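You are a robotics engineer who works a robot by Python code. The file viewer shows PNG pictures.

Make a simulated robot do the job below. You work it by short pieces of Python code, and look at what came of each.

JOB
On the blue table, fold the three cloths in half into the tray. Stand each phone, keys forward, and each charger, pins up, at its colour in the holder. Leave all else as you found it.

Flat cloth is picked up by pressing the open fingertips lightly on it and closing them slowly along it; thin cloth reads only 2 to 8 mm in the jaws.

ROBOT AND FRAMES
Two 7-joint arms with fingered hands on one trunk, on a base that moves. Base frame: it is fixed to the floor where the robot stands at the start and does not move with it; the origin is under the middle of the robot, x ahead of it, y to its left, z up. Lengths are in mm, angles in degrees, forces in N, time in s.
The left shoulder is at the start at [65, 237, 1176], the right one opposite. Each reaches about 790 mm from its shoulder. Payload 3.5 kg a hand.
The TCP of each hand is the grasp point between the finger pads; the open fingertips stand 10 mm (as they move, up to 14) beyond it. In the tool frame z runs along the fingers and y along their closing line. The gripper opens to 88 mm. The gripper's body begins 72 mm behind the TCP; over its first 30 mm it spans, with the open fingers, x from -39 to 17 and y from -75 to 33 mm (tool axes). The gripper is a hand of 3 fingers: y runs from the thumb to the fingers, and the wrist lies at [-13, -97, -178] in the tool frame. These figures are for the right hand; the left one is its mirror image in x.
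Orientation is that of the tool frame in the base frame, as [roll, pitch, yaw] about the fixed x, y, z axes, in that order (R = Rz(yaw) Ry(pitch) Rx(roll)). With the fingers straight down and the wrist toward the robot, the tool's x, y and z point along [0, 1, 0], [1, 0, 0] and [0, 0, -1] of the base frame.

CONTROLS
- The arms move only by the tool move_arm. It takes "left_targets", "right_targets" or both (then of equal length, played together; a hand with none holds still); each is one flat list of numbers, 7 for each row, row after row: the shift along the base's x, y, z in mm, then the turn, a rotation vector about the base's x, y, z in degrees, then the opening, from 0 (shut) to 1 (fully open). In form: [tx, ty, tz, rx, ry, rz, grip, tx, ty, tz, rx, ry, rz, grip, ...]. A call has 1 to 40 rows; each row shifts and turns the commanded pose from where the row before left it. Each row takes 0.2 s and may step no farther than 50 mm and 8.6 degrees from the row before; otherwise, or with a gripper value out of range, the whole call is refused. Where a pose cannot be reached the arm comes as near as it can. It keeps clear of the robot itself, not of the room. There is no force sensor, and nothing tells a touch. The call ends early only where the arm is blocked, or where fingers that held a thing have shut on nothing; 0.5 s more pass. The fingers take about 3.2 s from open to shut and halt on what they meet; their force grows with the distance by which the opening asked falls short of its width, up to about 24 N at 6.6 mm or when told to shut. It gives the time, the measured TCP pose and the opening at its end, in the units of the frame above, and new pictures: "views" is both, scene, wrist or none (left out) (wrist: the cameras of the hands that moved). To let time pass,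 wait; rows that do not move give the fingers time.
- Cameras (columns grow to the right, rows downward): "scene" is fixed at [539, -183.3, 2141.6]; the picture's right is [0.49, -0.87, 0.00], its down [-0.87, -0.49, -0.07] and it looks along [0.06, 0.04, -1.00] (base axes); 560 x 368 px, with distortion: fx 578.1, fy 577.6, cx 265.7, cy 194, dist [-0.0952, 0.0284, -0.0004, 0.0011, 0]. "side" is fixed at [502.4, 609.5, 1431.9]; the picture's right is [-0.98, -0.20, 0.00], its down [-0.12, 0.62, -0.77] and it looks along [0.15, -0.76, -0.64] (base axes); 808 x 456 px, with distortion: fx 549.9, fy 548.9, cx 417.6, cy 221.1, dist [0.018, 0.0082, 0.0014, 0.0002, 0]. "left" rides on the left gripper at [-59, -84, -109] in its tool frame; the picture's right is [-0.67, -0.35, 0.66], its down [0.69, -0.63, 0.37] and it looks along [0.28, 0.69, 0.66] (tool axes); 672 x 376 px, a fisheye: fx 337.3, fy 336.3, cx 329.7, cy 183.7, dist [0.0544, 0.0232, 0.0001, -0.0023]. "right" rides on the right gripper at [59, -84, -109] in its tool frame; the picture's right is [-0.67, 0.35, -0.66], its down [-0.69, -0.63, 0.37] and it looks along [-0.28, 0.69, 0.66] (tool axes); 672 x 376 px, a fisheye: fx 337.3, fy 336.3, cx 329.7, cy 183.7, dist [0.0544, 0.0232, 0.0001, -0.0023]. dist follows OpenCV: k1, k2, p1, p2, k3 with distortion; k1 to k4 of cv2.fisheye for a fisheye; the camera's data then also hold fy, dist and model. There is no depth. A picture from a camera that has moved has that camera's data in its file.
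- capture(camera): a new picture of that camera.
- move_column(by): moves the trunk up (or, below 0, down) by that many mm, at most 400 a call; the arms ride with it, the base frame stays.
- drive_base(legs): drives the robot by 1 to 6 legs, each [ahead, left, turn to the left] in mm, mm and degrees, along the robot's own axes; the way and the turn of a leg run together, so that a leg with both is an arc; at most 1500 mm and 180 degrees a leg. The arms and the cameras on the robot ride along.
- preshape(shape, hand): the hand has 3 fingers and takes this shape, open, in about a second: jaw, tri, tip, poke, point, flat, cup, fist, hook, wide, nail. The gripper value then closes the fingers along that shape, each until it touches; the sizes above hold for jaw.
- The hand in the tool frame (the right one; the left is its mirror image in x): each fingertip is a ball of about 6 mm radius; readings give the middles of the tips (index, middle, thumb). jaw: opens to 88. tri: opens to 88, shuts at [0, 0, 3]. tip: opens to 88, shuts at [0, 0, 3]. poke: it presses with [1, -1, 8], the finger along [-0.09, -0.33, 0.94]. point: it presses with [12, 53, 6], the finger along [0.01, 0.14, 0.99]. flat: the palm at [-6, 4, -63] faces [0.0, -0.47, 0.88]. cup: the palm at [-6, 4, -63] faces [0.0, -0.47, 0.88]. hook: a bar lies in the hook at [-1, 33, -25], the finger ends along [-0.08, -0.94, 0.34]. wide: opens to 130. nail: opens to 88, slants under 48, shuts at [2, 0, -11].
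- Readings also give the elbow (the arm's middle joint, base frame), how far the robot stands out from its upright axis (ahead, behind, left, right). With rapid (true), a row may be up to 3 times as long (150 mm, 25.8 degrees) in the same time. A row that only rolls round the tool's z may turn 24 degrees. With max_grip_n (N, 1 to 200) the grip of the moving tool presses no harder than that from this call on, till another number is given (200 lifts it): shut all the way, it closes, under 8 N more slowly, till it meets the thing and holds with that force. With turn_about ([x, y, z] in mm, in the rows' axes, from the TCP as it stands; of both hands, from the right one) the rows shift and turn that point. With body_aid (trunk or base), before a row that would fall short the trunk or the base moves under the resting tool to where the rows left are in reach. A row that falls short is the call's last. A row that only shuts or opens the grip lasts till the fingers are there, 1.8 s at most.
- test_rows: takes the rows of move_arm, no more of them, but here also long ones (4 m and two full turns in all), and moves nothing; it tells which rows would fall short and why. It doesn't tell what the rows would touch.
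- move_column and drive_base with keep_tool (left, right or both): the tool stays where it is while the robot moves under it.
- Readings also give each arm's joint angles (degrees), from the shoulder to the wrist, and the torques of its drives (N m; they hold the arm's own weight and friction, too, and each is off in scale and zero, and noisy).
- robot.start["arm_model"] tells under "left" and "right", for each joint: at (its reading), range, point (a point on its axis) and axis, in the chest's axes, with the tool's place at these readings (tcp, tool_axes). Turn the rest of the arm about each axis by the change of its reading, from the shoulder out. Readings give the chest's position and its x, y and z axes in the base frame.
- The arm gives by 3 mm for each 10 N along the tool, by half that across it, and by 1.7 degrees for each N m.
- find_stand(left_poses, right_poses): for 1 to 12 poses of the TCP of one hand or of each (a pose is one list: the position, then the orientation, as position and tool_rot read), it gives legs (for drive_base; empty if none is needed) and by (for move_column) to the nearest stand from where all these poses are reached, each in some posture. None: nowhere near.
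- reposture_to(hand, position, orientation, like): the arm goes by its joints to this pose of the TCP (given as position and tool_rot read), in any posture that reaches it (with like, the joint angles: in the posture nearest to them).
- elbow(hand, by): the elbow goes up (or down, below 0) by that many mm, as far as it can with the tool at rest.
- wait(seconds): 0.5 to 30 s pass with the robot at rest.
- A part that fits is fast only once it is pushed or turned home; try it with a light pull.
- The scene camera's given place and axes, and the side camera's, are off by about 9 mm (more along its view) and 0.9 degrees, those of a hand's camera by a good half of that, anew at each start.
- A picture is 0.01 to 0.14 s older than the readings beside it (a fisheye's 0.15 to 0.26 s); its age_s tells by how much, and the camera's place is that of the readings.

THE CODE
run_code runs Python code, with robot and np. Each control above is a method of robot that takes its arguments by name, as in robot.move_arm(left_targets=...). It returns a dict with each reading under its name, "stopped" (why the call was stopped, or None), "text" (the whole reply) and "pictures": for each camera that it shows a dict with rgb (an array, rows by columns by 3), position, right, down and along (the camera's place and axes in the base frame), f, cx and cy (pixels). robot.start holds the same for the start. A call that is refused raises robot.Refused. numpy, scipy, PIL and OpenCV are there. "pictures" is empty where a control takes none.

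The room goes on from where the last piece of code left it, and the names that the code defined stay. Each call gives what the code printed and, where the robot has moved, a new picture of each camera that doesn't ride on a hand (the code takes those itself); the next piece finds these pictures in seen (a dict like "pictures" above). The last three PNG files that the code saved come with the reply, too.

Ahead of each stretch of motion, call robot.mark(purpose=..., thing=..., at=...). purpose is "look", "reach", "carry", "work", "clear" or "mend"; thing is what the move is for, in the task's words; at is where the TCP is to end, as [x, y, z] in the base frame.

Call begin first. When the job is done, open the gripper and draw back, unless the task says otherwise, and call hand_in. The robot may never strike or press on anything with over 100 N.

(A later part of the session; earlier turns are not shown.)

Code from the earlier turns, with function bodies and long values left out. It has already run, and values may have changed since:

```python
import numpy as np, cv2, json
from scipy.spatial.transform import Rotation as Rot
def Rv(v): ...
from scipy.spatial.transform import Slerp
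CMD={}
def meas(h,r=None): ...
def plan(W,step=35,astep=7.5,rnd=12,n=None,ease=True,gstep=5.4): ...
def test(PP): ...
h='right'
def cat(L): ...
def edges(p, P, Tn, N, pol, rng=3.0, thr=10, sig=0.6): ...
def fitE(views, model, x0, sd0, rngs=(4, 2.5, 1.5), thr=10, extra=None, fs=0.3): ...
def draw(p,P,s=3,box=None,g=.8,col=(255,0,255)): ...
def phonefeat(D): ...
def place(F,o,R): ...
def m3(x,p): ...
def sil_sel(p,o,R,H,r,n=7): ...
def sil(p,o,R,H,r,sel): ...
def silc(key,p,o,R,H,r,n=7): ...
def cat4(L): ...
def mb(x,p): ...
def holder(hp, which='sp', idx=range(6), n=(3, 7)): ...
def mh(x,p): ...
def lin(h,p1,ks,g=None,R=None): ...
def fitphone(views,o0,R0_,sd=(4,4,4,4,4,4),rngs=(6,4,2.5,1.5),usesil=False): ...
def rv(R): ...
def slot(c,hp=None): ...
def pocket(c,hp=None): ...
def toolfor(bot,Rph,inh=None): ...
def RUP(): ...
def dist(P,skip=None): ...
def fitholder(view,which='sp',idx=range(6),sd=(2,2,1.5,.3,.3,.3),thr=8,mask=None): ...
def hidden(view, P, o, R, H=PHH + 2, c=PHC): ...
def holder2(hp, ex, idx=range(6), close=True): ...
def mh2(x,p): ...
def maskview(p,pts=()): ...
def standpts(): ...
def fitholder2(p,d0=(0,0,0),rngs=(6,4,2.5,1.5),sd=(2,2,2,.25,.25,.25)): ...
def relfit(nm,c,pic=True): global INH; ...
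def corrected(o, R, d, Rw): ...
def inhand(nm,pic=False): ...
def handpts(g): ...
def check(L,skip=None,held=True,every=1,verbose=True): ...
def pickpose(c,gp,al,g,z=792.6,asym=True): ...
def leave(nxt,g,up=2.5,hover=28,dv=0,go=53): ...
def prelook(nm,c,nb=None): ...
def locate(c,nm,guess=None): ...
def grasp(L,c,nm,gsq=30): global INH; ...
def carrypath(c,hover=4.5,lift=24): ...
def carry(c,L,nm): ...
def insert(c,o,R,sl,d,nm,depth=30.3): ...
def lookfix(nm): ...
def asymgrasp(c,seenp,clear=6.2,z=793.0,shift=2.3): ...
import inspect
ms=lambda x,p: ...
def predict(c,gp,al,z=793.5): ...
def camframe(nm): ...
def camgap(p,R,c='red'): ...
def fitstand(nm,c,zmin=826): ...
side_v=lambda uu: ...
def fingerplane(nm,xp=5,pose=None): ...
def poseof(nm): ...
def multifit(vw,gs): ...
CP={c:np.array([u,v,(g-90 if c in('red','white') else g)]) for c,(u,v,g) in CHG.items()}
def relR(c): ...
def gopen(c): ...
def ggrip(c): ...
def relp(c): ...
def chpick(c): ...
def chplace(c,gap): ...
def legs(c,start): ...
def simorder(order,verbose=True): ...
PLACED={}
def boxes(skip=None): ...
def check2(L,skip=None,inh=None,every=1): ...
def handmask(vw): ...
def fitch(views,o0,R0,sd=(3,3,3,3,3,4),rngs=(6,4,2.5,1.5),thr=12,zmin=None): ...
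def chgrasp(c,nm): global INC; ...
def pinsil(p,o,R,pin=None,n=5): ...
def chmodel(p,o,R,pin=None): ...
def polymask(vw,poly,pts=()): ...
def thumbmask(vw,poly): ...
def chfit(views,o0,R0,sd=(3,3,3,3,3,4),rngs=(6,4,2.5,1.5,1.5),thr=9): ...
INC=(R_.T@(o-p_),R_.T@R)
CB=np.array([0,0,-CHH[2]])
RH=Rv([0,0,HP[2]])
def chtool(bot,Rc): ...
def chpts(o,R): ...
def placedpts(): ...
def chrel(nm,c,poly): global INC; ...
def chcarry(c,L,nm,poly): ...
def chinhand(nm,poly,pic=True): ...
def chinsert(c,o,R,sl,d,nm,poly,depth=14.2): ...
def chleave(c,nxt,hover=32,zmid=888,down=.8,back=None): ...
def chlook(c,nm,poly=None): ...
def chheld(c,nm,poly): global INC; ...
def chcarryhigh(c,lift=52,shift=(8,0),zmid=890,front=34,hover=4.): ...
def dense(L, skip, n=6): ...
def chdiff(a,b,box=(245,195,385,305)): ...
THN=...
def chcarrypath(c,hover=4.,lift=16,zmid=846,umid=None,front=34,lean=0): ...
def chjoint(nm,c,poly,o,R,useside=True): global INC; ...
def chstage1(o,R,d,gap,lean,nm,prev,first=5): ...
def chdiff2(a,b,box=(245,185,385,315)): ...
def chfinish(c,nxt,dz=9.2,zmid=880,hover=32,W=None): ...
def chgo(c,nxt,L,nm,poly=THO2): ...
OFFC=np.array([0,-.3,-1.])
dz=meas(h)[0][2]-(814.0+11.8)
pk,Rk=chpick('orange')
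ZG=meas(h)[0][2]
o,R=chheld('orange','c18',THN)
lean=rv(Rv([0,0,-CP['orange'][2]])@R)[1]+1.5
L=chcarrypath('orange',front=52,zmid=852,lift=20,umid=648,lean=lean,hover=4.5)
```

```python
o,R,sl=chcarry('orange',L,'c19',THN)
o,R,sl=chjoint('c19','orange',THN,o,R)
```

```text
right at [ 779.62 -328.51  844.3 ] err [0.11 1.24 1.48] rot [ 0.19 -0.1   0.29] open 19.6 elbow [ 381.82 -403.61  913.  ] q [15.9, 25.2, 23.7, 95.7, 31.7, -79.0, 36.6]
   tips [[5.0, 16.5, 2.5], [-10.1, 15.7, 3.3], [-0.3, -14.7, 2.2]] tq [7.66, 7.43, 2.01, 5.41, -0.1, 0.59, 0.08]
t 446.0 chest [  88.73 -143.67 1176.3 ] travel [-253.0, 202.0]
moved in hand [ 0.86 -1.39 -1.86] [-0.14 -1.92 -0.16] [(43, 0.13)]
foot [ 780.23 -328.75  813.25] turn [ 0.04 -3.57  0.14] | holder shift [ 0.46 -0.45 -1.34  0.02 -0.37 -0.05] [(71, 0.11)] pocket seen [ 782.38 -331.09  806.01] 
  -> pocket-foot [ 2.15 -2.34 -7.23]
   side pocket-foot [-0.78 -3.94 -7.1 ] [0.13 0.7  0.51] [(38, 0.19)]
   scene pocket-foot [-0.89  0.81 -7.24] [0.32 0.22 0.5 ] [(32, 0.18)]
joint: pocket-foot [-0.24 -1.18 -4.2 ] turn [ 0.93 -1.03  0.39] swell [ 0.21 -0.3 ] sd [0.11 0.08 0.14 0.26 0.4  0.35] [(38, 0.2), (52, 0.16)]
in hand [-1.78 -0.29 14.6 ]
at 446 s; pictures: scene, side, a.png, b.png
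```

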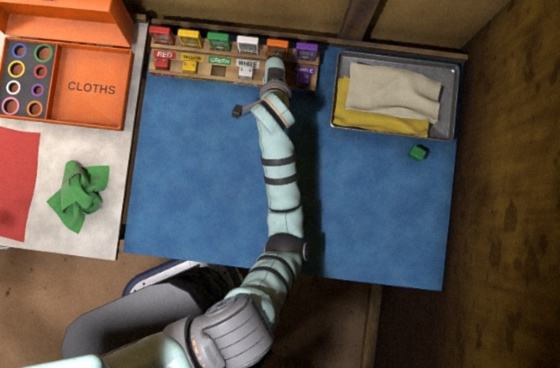

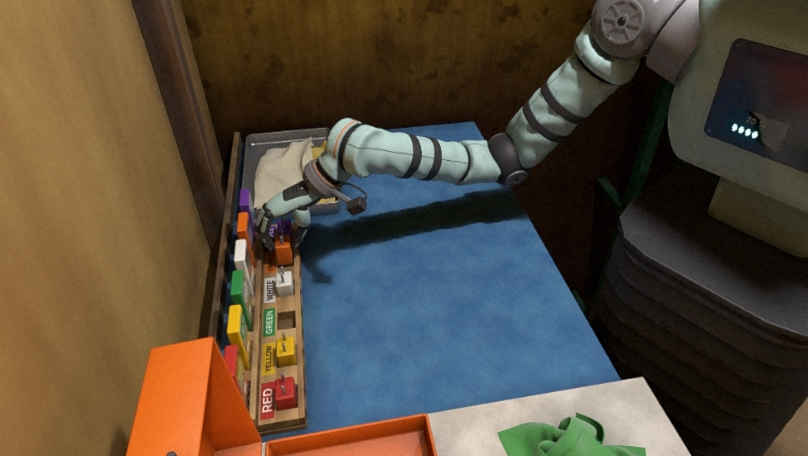

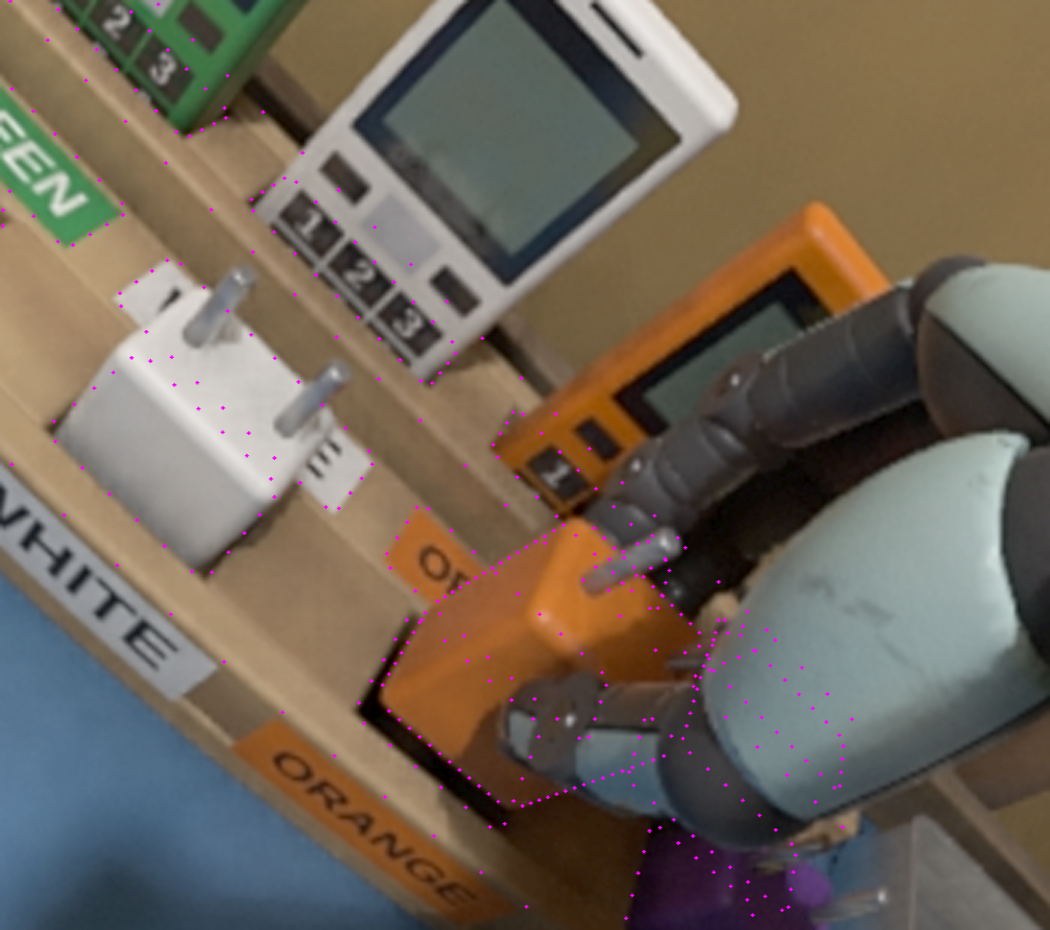

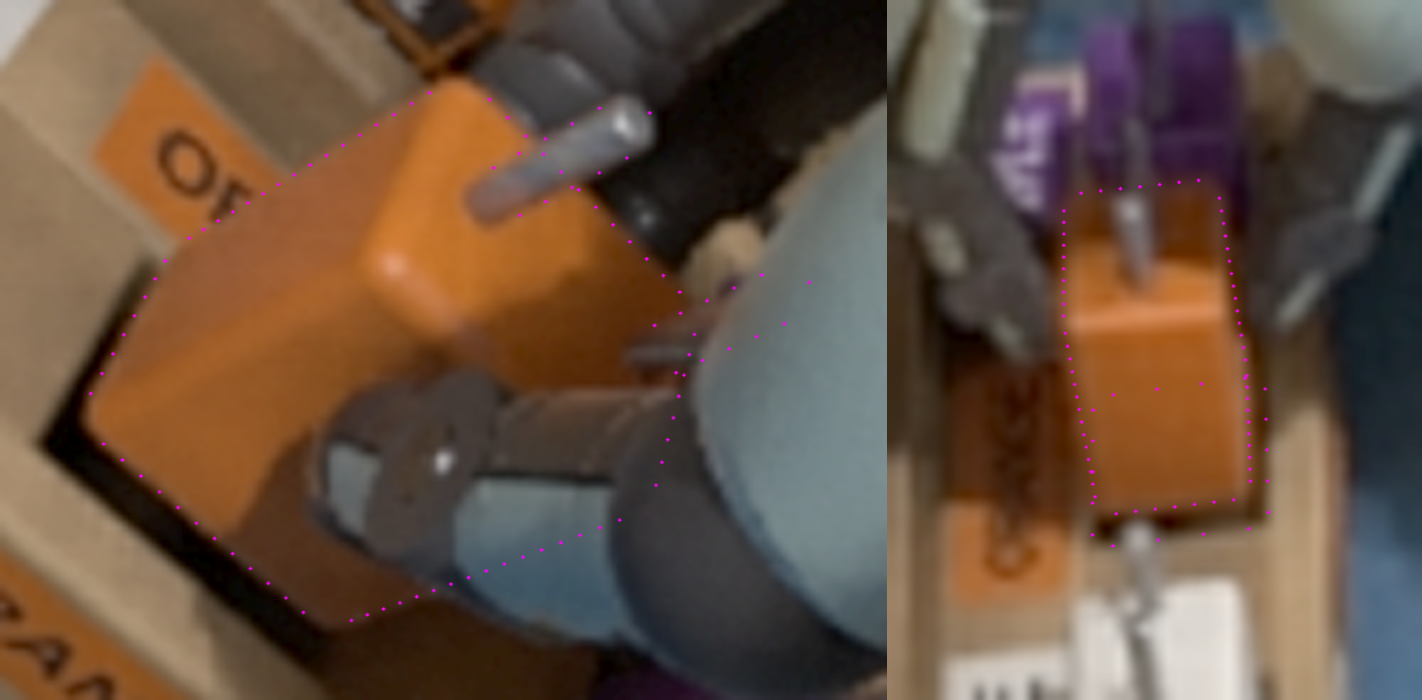

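```python
Ra=Rv([.4,-2.0,.3])@RH;oa=o+R@CB-Ra@CB
chstage1(oa,Ra,(-.4,-.9),4.2,-1.8,'c20','c19')
PLACED['orange']=1
dz=meas(h)[0][2]-(ZG+11.6);print(dz)
L=chfinish('orange','green',dz=min(dz,9.8),zmid=886);check2(L[7:],'ch_orange');print(len(L));pk,Rk=chpick('green');test({h:L+[(pk+[0,0,15],Rk,33),(pk,Rk,33)]})
```

```text
right at [ 779.11 -328.94  835.4 ] err [-0.12  1.46  1.77] rot [ 0.08 -0.3   0.1 ] open 19.6 elbow [ 379.98 -402.84  912.  ] q [15.6, 24.7, 23.2, 94.9, 29.9, -77.5, 36.7]
   tips [[5.0, 16.5, 2.5], [-10.1, 15.7, 3.3], [-0.3, -14.7, 2.2]] tq [7.13, 6.8, 1.86, 5.1, -0.09, 0.56, 0.04]
t 447.0 chest [  88.73 -143.67 1176.3 ] travel [-253.0, 202.0]
9.899999999999977
[ 778. -330.  824.] 31 e 0 m 48 el [ 378. -403.  911.] obj  hand (4, 'front') cam (114, 'pin_white') arm (83, 'table')
[ 778. -330.  828.] 31 e 0 m 48 el [ 379. -403.  911.] obj  hand (6, 'st_orange') cam (117, 'pin_white') arm (83, 'table')
[ 778. -330.  840.] 31 e 0 m 48 el [ 381. -402.  912.] obj  hand (7, 'st_orange') cam (124, 'pin_white') arm (84, 'table')
[ 775. -332.  857.] 31 e 0 m 47 el [ 384. -401.  913.] obj  hand (10, 'st_orange') cam (137, 'pin_white') arm (85, 'table')
[ 765. -350.  869.] 31 e 0 m 43 el [ 378. -407.  912.] obj  hand (21, 'st_orange') cam (152, 'pin_white') arm (84, 'table')
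[ 749. -386.  874.] 31 e 0 m 39 el [ 362. -422.  909.] obj  hand (21, 'pin_purple') cam (169, 'pin_white') arm (81, 'table')
[ 732. -423.  878.] 32 e 0 m 37 el [ 345. -438.  909.] obj  hand (33, 'pin_purple') cam (179, 'table') arm (81, 'table')
[ 715. -461.  882.] 32 e 0 m 35 el [ 328. -453.  910.] obj  hand (54, 'tray') cam (179, 'tray') arm (82, 'table')
[ 699. -498.  884.] 32 e 0 m 34 el [ 312. -469.  912.] obj  hand (56, 'tray') cam (172, 'tray') arm (86, 'table')
[ 686. -537.  883.] 32 e 0 m 35 el [ 298. -483.  917.] obj  hand (55, 'tray') cam (168, 'tray') arm (93, 'table')
[ 673. -576.  880.] 32 e 0 m 38 el [ 285. -496.  923.] obj  hand (55, 'tray') cam (167, 'tray') arm (102, 'table')
[ 661. -616.  876.] 33 e 0 m 41 el [ 275. -508.  929.] obj  hand (54, 'pin_green') cam (168, 'tray') arm (111, 'table')
[ 650. -652.  872.] 33 e 0 m 45 el [ 268. -518.  936.] obj  hand (26, 'pin_green') cam (168, 'pin_green') arm (120, 'table')
[ 644. -672.  862.] 33 e 0 m 48 el [ 264. -521.  938.] obj  hand (17, 'pin_green') cam (152, 'pin_green') arm (108, 'wall')
[ 642. -677.  850.] 33 e 0 m 50 el [ 263. -519.  936.] obj  hand (9, 'pin_green') cam (141, 'pin_green') arm (104, 'wall')
[ 641. -679.  845.] 33 e 0 m 51 el [ 262. -518.  935.] obj  hand (5, 'pin_green') cam (137, 'pin_green') arm (102, 'wall')
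[ 641. -679.  845.] 33 e 0 m 51 el [ 262. -518.  935.] obj  hand (5, 'pin_green') cam (137, 'pin_green') arm (102, 'wall')
[ 641. -679.  845.] 33 e 0 m 51 el [ 262. -518.  935.] obj  hand (5, 'pin_green') cam (137, 'pin_green') arm (102, 'wall')
25
TEST 27 rows: ['every row is in reach']
at 447 s; pictures: scene, side, a.png
```

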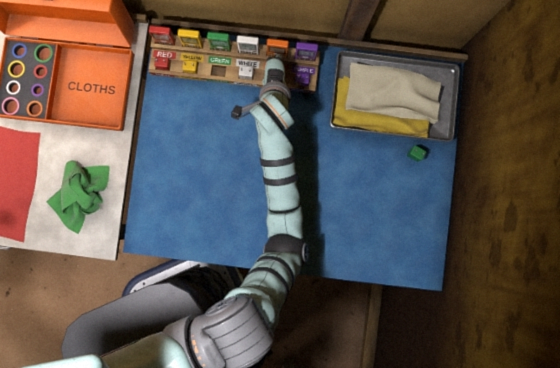

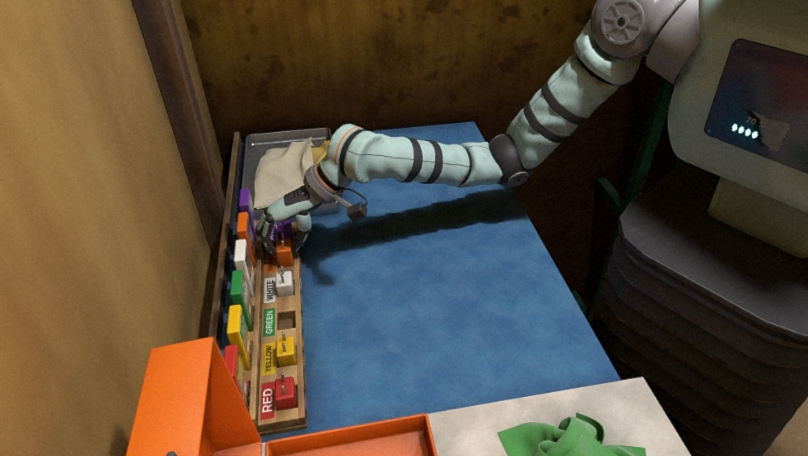

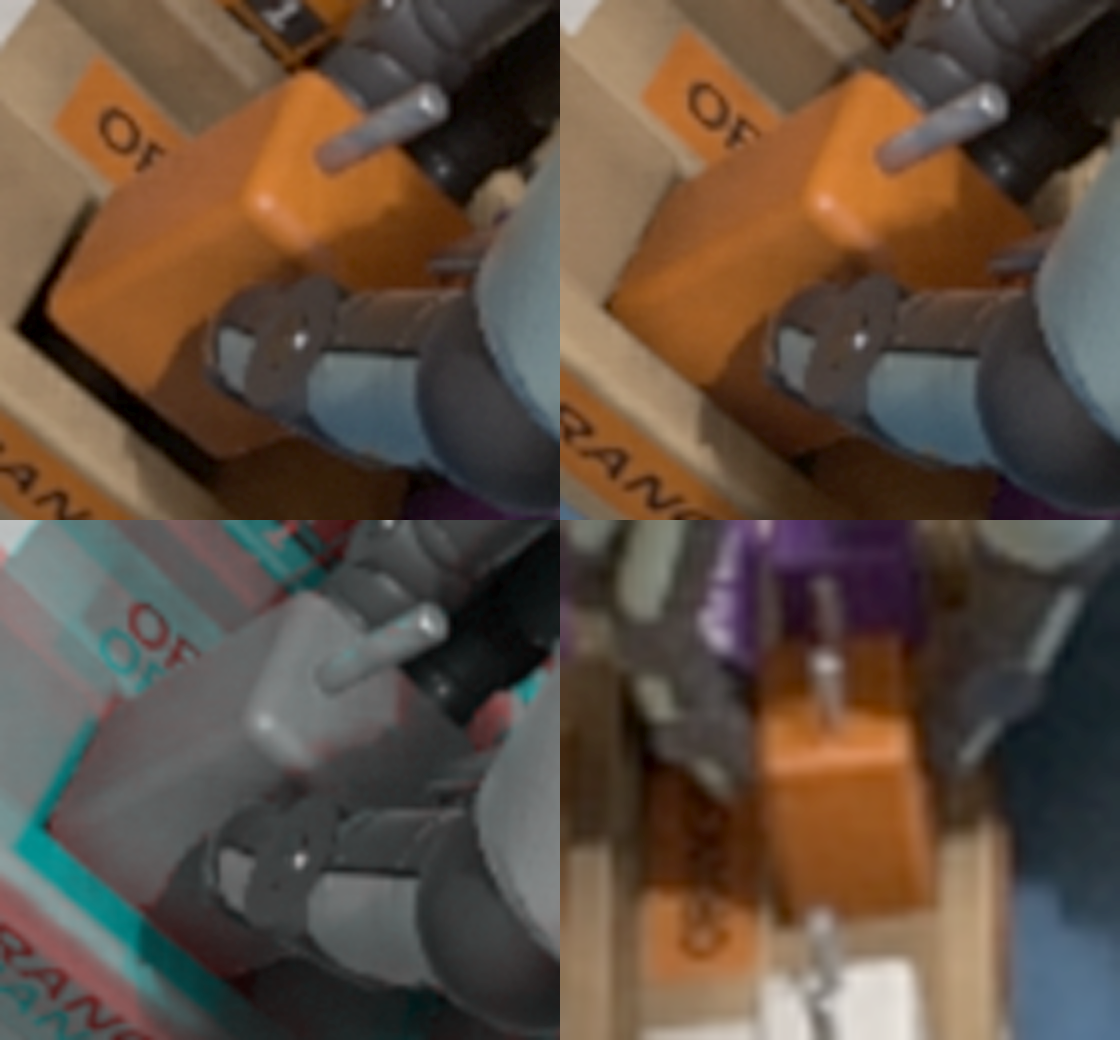

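```python
chgo('orange','green',L,'c21')
```

```text
right at [ 779.11 -328.94  825.5 ] err [-0.12  1.46  1.67] rot [ 0.08 -0.3   0.1 ] open 19.6 elbow [ 376.82 -402.6   911.  ] q [15.2, 24.5, 22.7, 93.6, 28.9, -75.2, 36.3]
   tips [[5.0, 16.5, 2.5], [-10.1, 15.7, 3.3], [-0.3, -14.7, 2.2]] tq [7.38, 6.87, 2.05, 5.62, -0.01, 0.42, 0.05]
t 448.1 chest [  88.73 -143.67 1176.3 ] travel [-253.0, 202.0]
right at [ 641.7  -678.17  846.7 ] err [0.26 0.67 1.52] rot [-0.22 -0.01  0.1 ] open 33.2 elbow [ 259.66 -519.44  937.  ] q [-12.8, 30.0, 59.3, 93.6, 49.6, -69.1, 22.0]
   tips [[4.9, 22.5, 2.7], [-10.6, 22.4, 2.6], [0.0, -22.9, 2.5]] tq [-0.01, 9.4, 3.45, 5.22, -0.03, 0.44, 0.11]
t 452.9 chest [  87.78 -144.9  1176.9 ] travel [-253.0, 202.0]
green [ 641.6 -680.   -24. ] -> [ 639.81 -680.22  -23.05    0.29] [0.12 0.17 0.34 0.24] [(33, 0.08)]
at 453 s; pictures: scene, side, a.png, b.png
```

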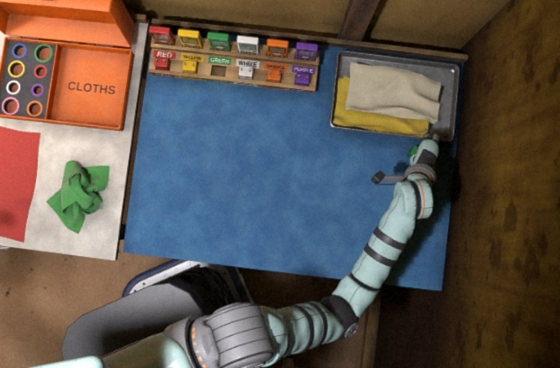

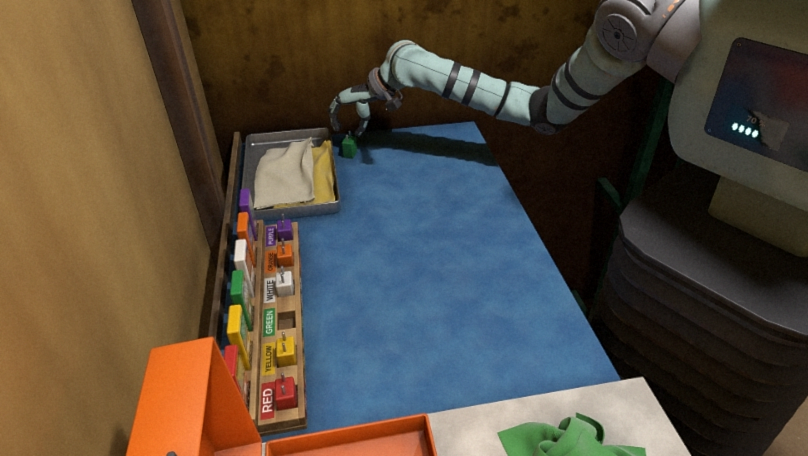

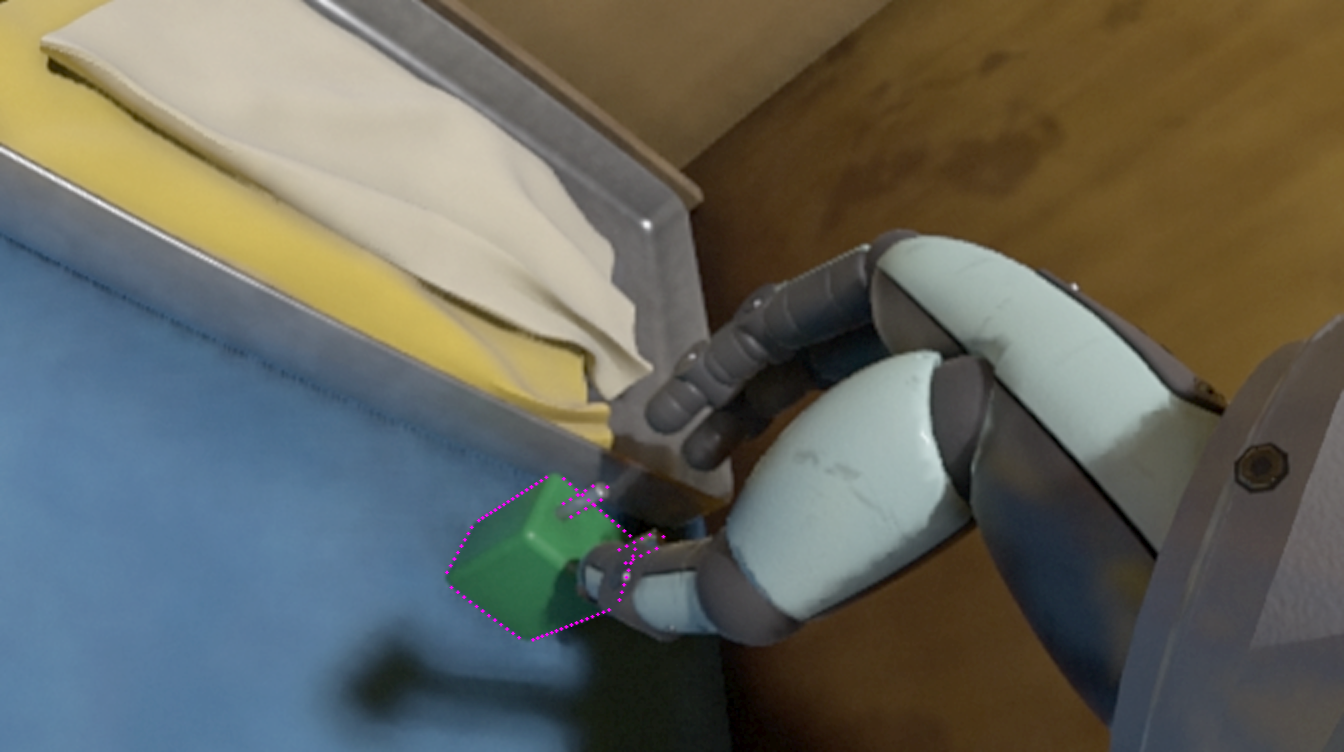

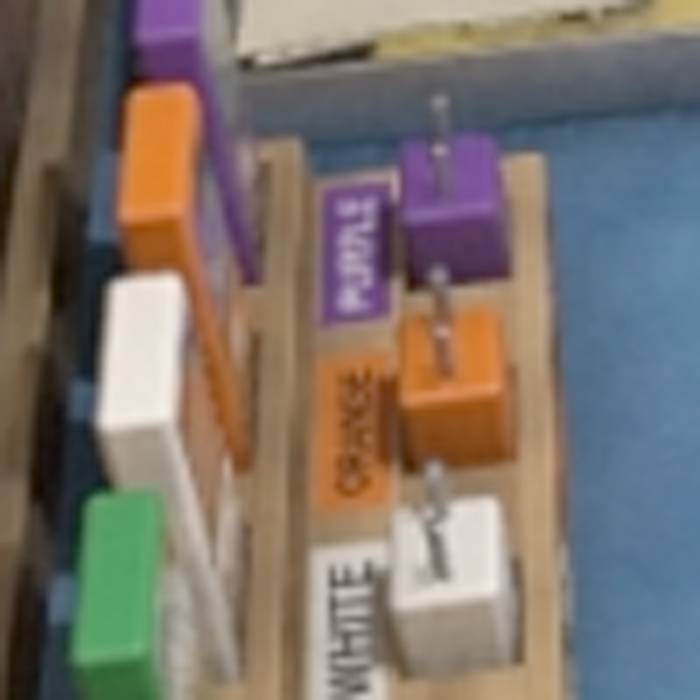

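```python
CP['green']=np.array([640.2,-680.3,-23.2])
r=chgrasp('green','c22');ZG=meas(h)[0][2];o,R=chheld('green','c22',THN)
lean=rv(Rv([0,0,-CP['green'][2]])@R)[1]+1.5;print(lean)
pt,Rt=chtool(pocket('green')+OFFC+[0,0,4.5],Rv([0,lean,0])@RH);p0,R0_,g=CMD[h];Rm=Slerp([0,1],Rot.from_matrix([R0_,Rt]))
W=[(p0+[-2,1,20],R0_,g),((644,-590,862),Rm(.2).as_matrix(),g),((668,-420,868),Rm(.55).as_matrix(),g),(pt+[-56,-6,16],Rm(.97).as_matrix(),g),(pt+[-5,0,6],Rt,g),(pt,Rt,g)]
L=plan({h:W},step=[12,36,40,38,18,6],astep=7.8)[h];L.append(L[-1]);check2(L,'ch_green',INC);print(dense(L,'ch_green'))
```

```text
right at [ 640.33 -679.11  814.2 ] err [0.54 0.62 2.38] rot [-0.22 -0.01 -0.2 ] open 20.6 elbow [ 256.98 -512.9   932.  ] q [-12.5, 28.4, 57.7, 89.4, 47.9, -62.5, 17.4]
   tips [[4.1, 15.9, 3.2], [-8.5, 15.2, 3.2], [0.1, -15.6, 1.8]] tq [-0.28, 9.65, 3.12, 4.45, 0.0, 0.39, 0.04]
t 455.7 chest [  87.77 -144.68 1176.9 ] travel [-253.0, 202.0]
green [ 641.44 -680.43  801.61] [ 0.28 -3.14  0.6 ] [0.35 0.37 0.45 0.45 0.38 0.62] [(17, 0.07)]
in hand [-0.72 -1.13 12.63]
-1.6421325569277991
[ 639. -679.  816.] 14 e 0 m 52 el [ 257. -515.  932.] obj (3, 'table') hand (15, 'tray') cam (115, 'table') arm (100, 'wall')
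[ 639. -677.  826.] 14 e 0 m 52 el [ 256. -516.  933.] obj (13, 'table') hand (20, 'tray') cam (125, 'table') arm (102, 'wall')
[ 639. -661.  837.] 14 e 0 m 49 el [ 254. -513.  931.] obj (19, 'tray') hand (25, 'tray') cam (136, 'table') arm (116, 'table')
[ 641. -630.  848.] 14 e 0 m 43 el [ 252. -505.  925.] obj (17, 'tray') hand (32, 'tray') cam (148, 'table') arm (113, 'table')
[ 644. -597.  858.] 14 e 0 m 37 el [ 254. -495.  918.] obj (18, 'tray') hand (40, 'tray') cam (158, 'table') arm (109, 'table')
[ 648. -561.  863.] 14 e 0 m 33 el [ 258. -481.  911.] obj (19, 'tray') hand (43, 'tray') cam (162, 'table') arm (101, 'table')
[ 653. -523.  864.] 14 e 0 m 29 el [ 264. -465.  902.] obj (18, 'tray') hand (43, 'tray') cam (164, 'table') arm (91, 'table')
[ 659. -485.  866.] 14 e 0 m 26 el [ 272. -447.  895.] obj (19, 'tray') hand (44, 'tray') cam (166, 'table') arm (81, 'table')
[ 664. -447.  867.] 14 e 0 m 24 el [ 280. -428.  889.] obj (21, 'tray') hand (46, 'tray') cam (167, 'table') arm (72, 'table')
[ 671. -410.  867.] 14 e 0 m 24 el [ 290. -409.  885.] obj (48, 'tray') hand (63, 'tray') cam (167, 'table') arm (64, 'table')
[ 680. -375.  866.] 14 e 0 m 24 el [ 300. -390.  882.] obj (53, 'table') hand (75, 'table') cam (166, 'table') arm (59, 'table')
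[ 689. -340.  864.] 14 e 0 m 26 el [ 311. -372.  881.] obj (52, 'table') hand (70, 'pin_orange') cam (165, 'table') arm (55, 'table')
[ 698. -304.  863.] 14 e 0 m 28 el [ 321. -354.  882.] obj (50, 'table') hand (63, 'ch_white') cam (164, 'table') arm (54, 'table')
[ 707. -269.  861.] 14 e 0 m 31 el [ 332. -337.  884.] obj (44, 'front') hand (53, 'pin_white') cam (162, 'table') arm (56, 'table')
[ 716. -235.  860.] 14 e 0 m 31 el [ 344. -320.  888.] obj (36, 'front') hand (45, 'pin_white') cam (161, 'table') arm (60, 'table')
[ 728. -209.  858.] 14 e 0 m 31 el [ 356. -309.  893.] obj (26, 'front') hand (42, 'ch_white') cam (159, 'table') arm (65, 'table')
[ 743. -202.  855.] 14 e 0 m 32 el [ 370. -308.  898.] obj (16, 'front') hand (37, 'ch_white') cam (156, 'table') arm (70, 'table')
[ 760. -200.  851.] 14 e 0 m 34 el [ 383. -310.  905.] obj (12, 'front') hand (25, 'st_green') cam (144, 'pin_yellow') arm (77, 'table')
[ 773. -198.  848.] 14 e 0 m 36 el [ 394. -311.  910.] obj (8, 'front') hand (11, 'st_green') cam (132, 'pin_yellow') arm (82, 'table')
[ 778. -198.  844.] 14 e 0 m 36 el [ 398. -312.  912.] obj (4, 'front') hand (6, 'st_green') cam (126, 'pin_yellow') arm (84, 'table')
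[ 780. -198.  842.] 14 e 0 m 37 el [ 399. -313.  913.] obj (3, 'front') hand (4, 'st_green') cam (123, 'pin_yellow') arm (85, 'table')
[ 780. -198.  842.] 14 e 0 m 37 el [ 399. -313.  913.] obj (3, 'front') hand (4, 'st_green') cam (123, 'pin_yellow') arm (85, 'table')
(17, 'tray')
at 456 s; pictures: scene, side, a.png
```

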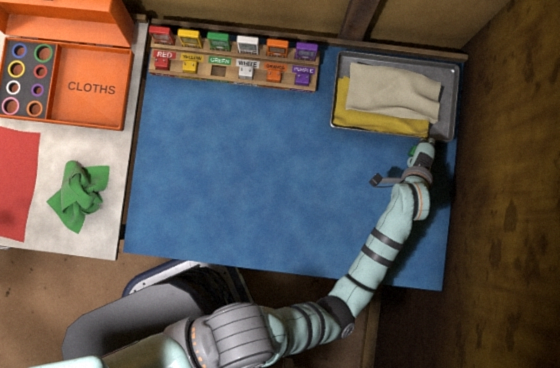

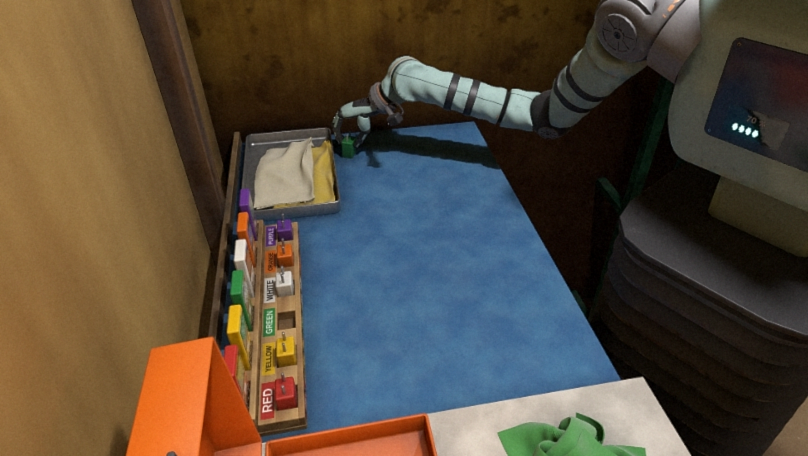

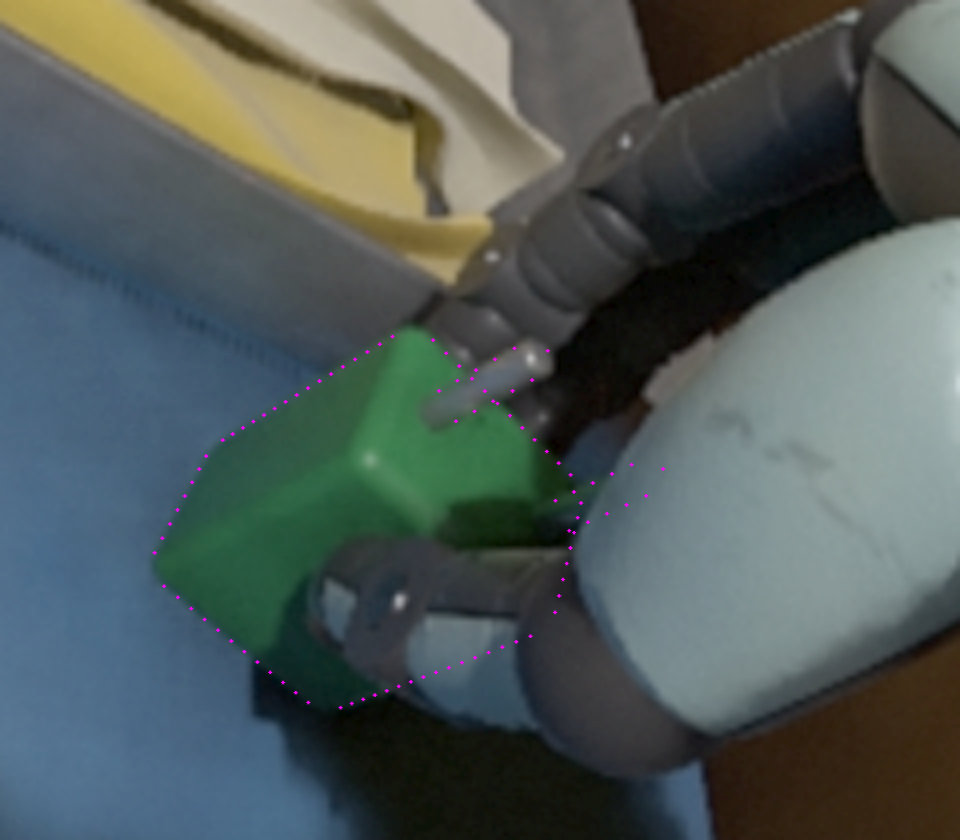

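```python
o,R,sl=chcarry('green',L,'c23',THN)
o,R,sl=chjoint('c23','green',THN,o,R)
```

```text
right at [ 780.3  -196.55  844.3 ] err [0.52 1.57 1.81] rot [-0.12 -0.2   0.08] open 19.8 elbow [ 404.54 -328.57  914.  ] q [26.6, 16.9, 10.9, 91.6, 16.0, -84.3, 51.8]
   tips [[6.1, 15.9, 3.1], [-8.5, 15.2, 3.2], [1.6, -15.9, 2.4]] tq [9.8, 4.85, 1.36, 5.77, -0.14, 0.45, 0.04]
t 460.1 chest [  88.78 -143.04 1176.4 ] travel [-253.0, 202.0]
moved in hand [ 0.25 -0.47  1.02] [ 0.08 -0.63 -0.03] [(32, 0.12)]
foot [ 782.12 -197.19  810.91] turn [-0.04 -2.47  0.04] | holder shift [ 1.2   0.06 -1.24 -0.   -0.42 -0.  ] [(33, 0.17)] pocket seen [ 783.69 -198.61  806.23] 
  -> pocket-foot [ 1.57 -1.42 -4.68]
   side pocket-foot [-0.38 -2.16 -4.57] [0.17 0.57 0.5 ] [(17, 0.17)]
   scene pocket-foot [-0.91 -1.42 -4.7 ] [0.34 0.27 0.5 ] [(30, 0.11)]
joint: pocket-foot [-1.   -0.11 -1.8 ] turn [-0.24 -2.55  0.26] swell [0.15 0.24] sd [0.14 0.1  0.19 0.18 0.28 0.41] [(27, 0.14), (33, 0.19)]
in hand [-1.65  0.22 16.95]
at 460 s; pictures: scene, side, a.png, b.png
```

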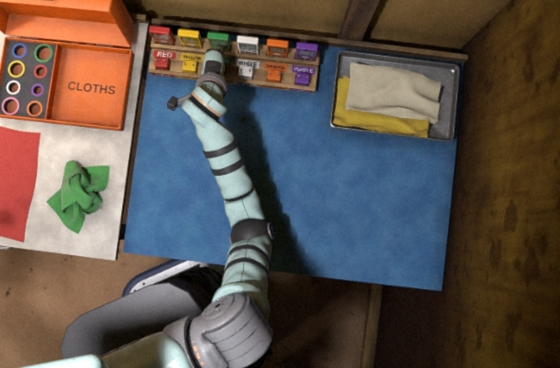

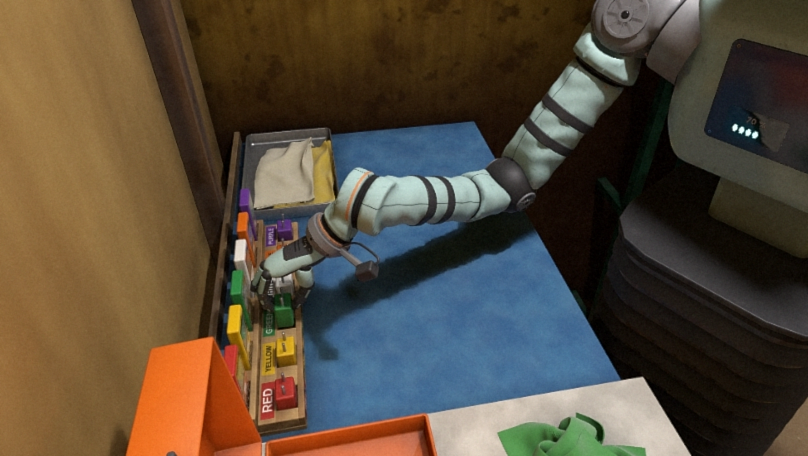

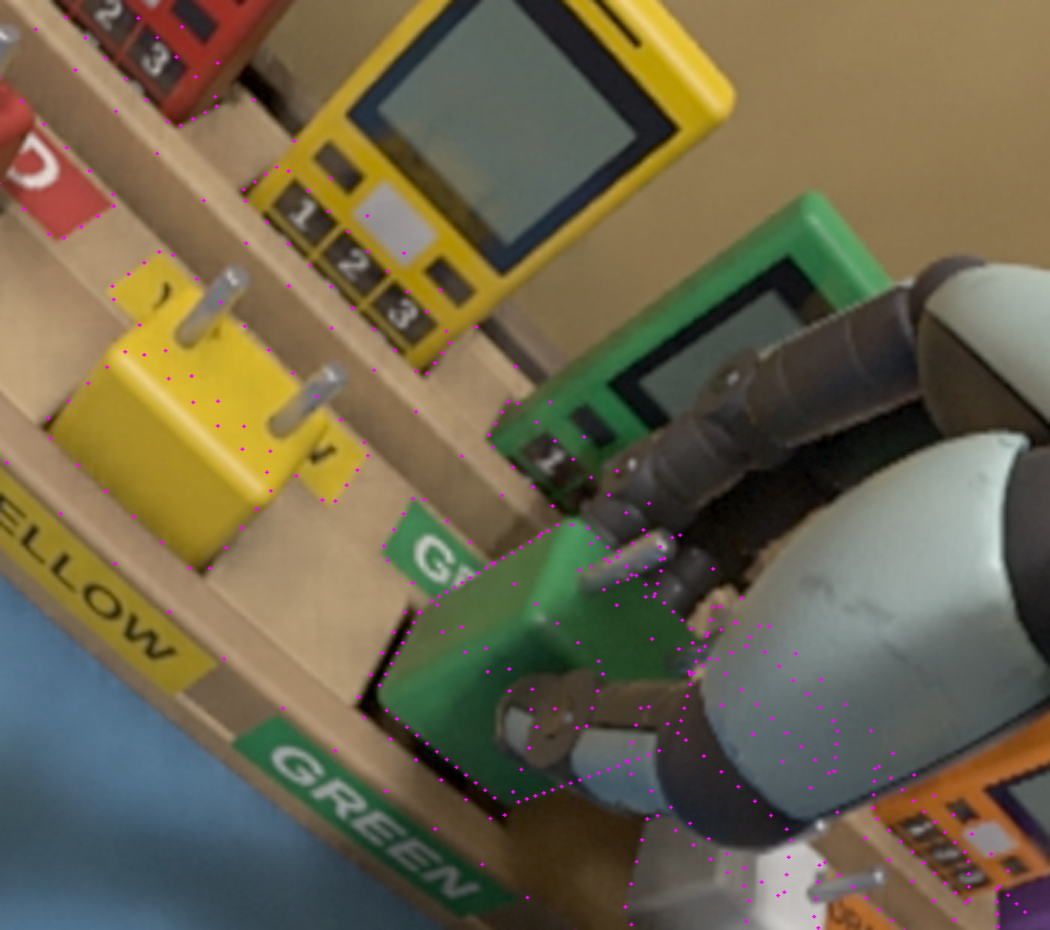

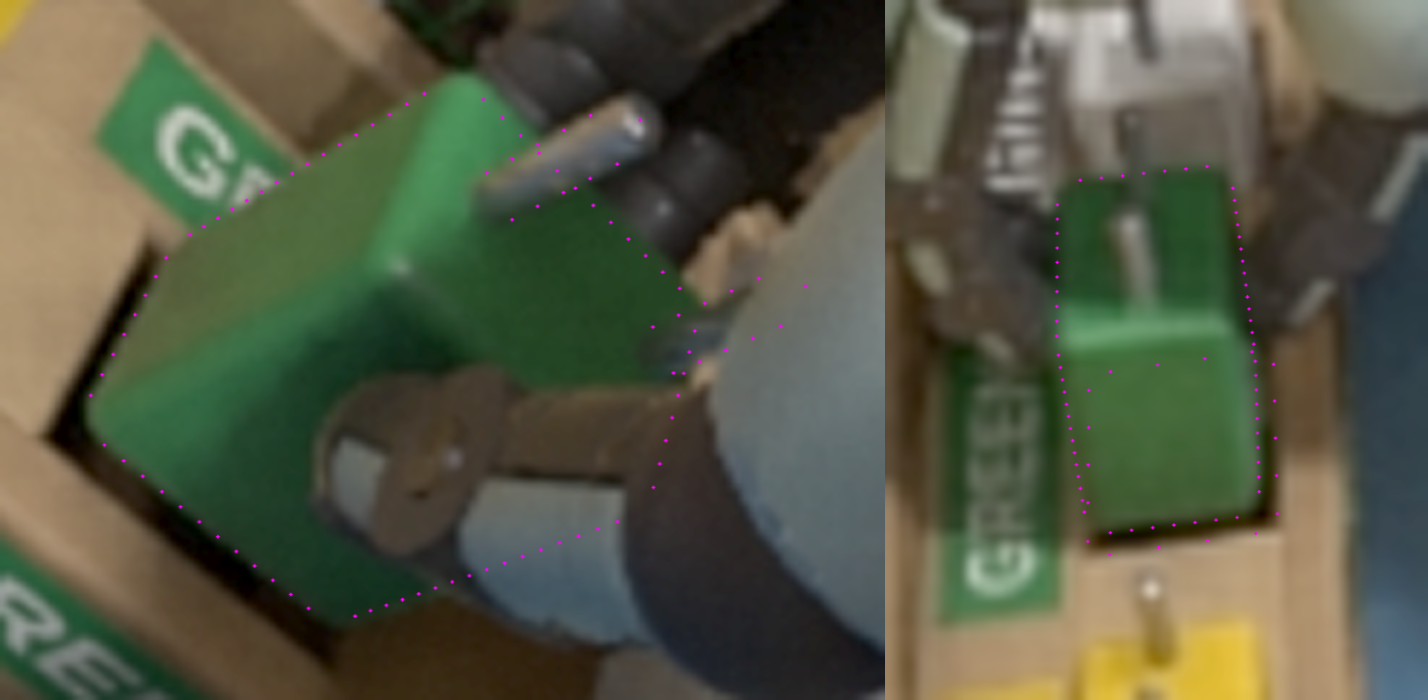

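```python
chstage1(o,R,(-.6,-.5),3.2,-2.2,'c24','c23')
PLACED['green']=1
dz=meas(h)[0][2]-(ZG+11.4);print(dz)
p0,R0_,g=CMD[h]
Wend=[((700,-225,900),R0_,40),((590,-290,960),Rv([0,0,8])@R0_,48)]
L=chfinish('green',None,dz=min(dz,10.5),W=Wend);check2(L[7:],'ch_green');print(len(L));test({h:L})
```

```text
right at [ 779.91 -197.47  835.8 ] err [0.27 1.28 1.45] rot [ 0.05  0.03 -0.08] open 19.8 elbow [ 404.   -327.26  914.  ] q [26.6, 16.8, 11.1, 90.3, 16.0, -83.7, 52.0]
   tips [[6.1, 15.9, 3.1], [-8.5, 15.2, 3.2], [1.6, -15.9, 2.4]] tq [9.72, 4.04, 1.42, 5.66, -0.07, 0.45, 0.05]
t 461.4 chest [  88.74 -143.13 1176.3 ] travel [-253.0, 202.0]
10.199999999999932
[ 779. -199.  824.] 31 e 0 m 40 el [ 403. -331.  913.] obj  hand (5, 'front') cam (113, 'pin_yellow') arm (85, 'table')
[ 779. -199.  829.] 31 e 0 m 40 el [ 403. -330.  914.] obj  hand (5, 'st_green') cam (116, 'pin_yellow') arm (86, 'table')
[ 778. -199.  840.] 31 e 0 m 40 el [ 404. -327.  914.] obj  hand (6, 'st_green') cam (123, 'pin_yellow') arm (86, 'table')
[ 774. -199.  858.] 31 e 0 m 39 el [ 405. -322.  915.] obj  hand (9, 'st_green') cam (138, 'pin_yellow') arm (87, 'table')
[ 756. -205.  876.] 33 e 0 m 37 el [ 394. -318.  908.] obj  hand (31, 'st_green') cam (163, 'pin_yellow') arm (80, 'table')
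[ 724. -217.  890.] 37 e 0 m 33 el [ 371. -316.  897.] obj  hand (51, 'pin_white') cam (193, 'table') arm (69, 'table')
[ 690. -231.  906.] 41 e 0 m 24 el [ 349. -314.  889.] obj  hand (81, 'pin_white') cam (209, 'table') arm (61, 'table')
[ 659. -249.  922.] 43 e 0 m 16 el [ 331. -311.  883.] obj  hand (114, 'pin_white') cam (225, 'table') arm (55, 'table')
[ 629. -267.  939.] 45 e 0 m 7 el [ 317. -303.  880.] obj  hand (145, 'table') cam (242, 'table') arm (53, 'table')
[ 602. -283.  954.] 47 e 23 m 7 el [ 394. -583. 1102.] obj  hand (160, 'table') cam (257, 'table') arm (156, 'wall')
[ 590. -290.  960.] 48 e 24 m 7 el [ 426. -542. 1285.] obj  hand (166, 'table') cam (263, 'table') arm (197, 'wall')
18
TEST 18 rows: ['every row is in reach']
at 461 s; pictures: scene, side, a.png
```

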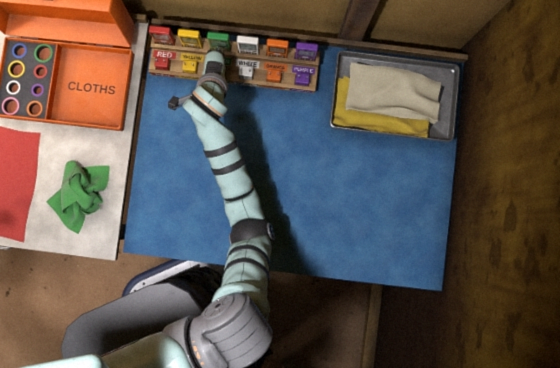

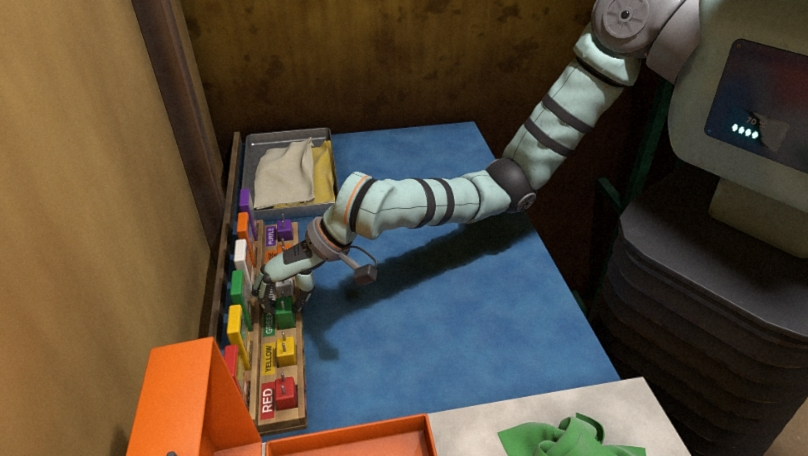

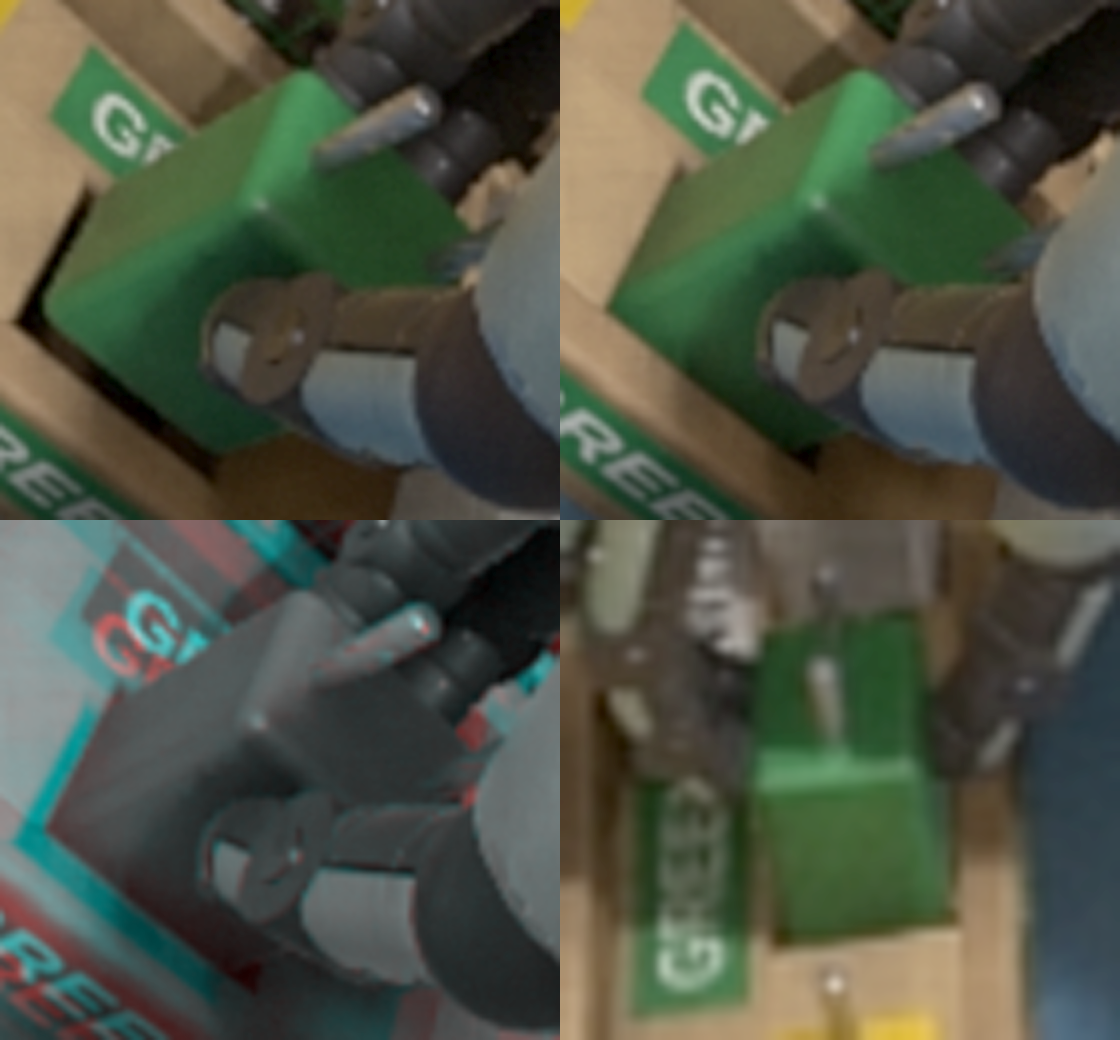

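```python
Wend=[((715,-235,892),Rv([0,4,0])@R0_,45),((625,-340,915),Rv([0,0,10])@Rv([0,14,0])@R0_,72)]
L=chfinish('green',None,dz=10.2,W=Wend);check2(L[7:],'ch_green');print(len(L));test({h:L})
```

```text
[ 779. -199.  824.] 31 e 0 m 40 el [ 403. -331.  913.] obj  hand (5, 'front') cam (113, 'pin_yellow') arm (85, 'table')
[ 779. -199.  829.] 31 e 0 m 40 el [ 403. -330.  914.] obj  hand (5, 'st_green') cam (116, 'pin_yellow') arm (86, 'table')
[ 778. -199.  840.] 31 e 0 m 40 el [ 404. -327.  914.] obj  hand (6, 'st_green') cam (123, 'pin_yellow') arm (86, 'table')
[ 775. -199.  857.] 31 e 0 m 39 el [ 405. -322.  915.] obj  hand (9, 'st_green') cam (137, 'pin_yellow') arm (87, 'table')
[ 763. -206.  872.] 34 e 0 m 37 el [ 400. -318.  912.] obj  hand (23, 'st_green') cam (156, 'pin_yellow') arm (84, 'table')
[ 741. -219.  882.] 39 e 0 m 35 el [ 387. -315.  905.] obj  hand (34, 'pin_white') cam (178, 'pin_yellow') arm (77, 'table')
[ 720. -234.  890.] 44 e 0 m 33 el [ 374. -312.  899.] obj  hand (47, 'pin_white') cam (199, 'table') arm (71, 'table')
[ 700. -252.  896.] 49 e 0 m 29 el [ 365. -311.  895.] obj  hand (62, 'pin_white') cam (208, 'table') arm (67, 'table')
[ 683. -273.  900.] 55 e 0 m 25 el [ 358. -310.  892.] obj  hand (76, 'pin_white') cam (216, 'table') arm (64, 'table')
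[ 665. -293.  905.] 60 e 0 m 21 el [ 354. -306.  891.] obj  hand (90, 'pin_orange') cam (223, 'table') arm (63, 'table')
[ 647. -314.  909.] 65 e 0 m 18 el [ 353. -299.  891.] obj  hand (102, 'pin_orange') cam (231, 'table') arm (63, 'table')
[ 632. -332.  913.] 71 e 0 m 16 el [ 356. -288.  894.] obj  hand (114, 'pin_orange') cam (237, 'table') arm (66, 'table')
[ 625. -340.  915.] 72 e 0 m 15 el [ 359. -281.  896.] obj  hand (119, 'pin_orange') cam (240, 'table') arm (68, 'table')
20
TEST 20 rows: ['every row is in reach']
at 461 s; pictures: scene, side
```

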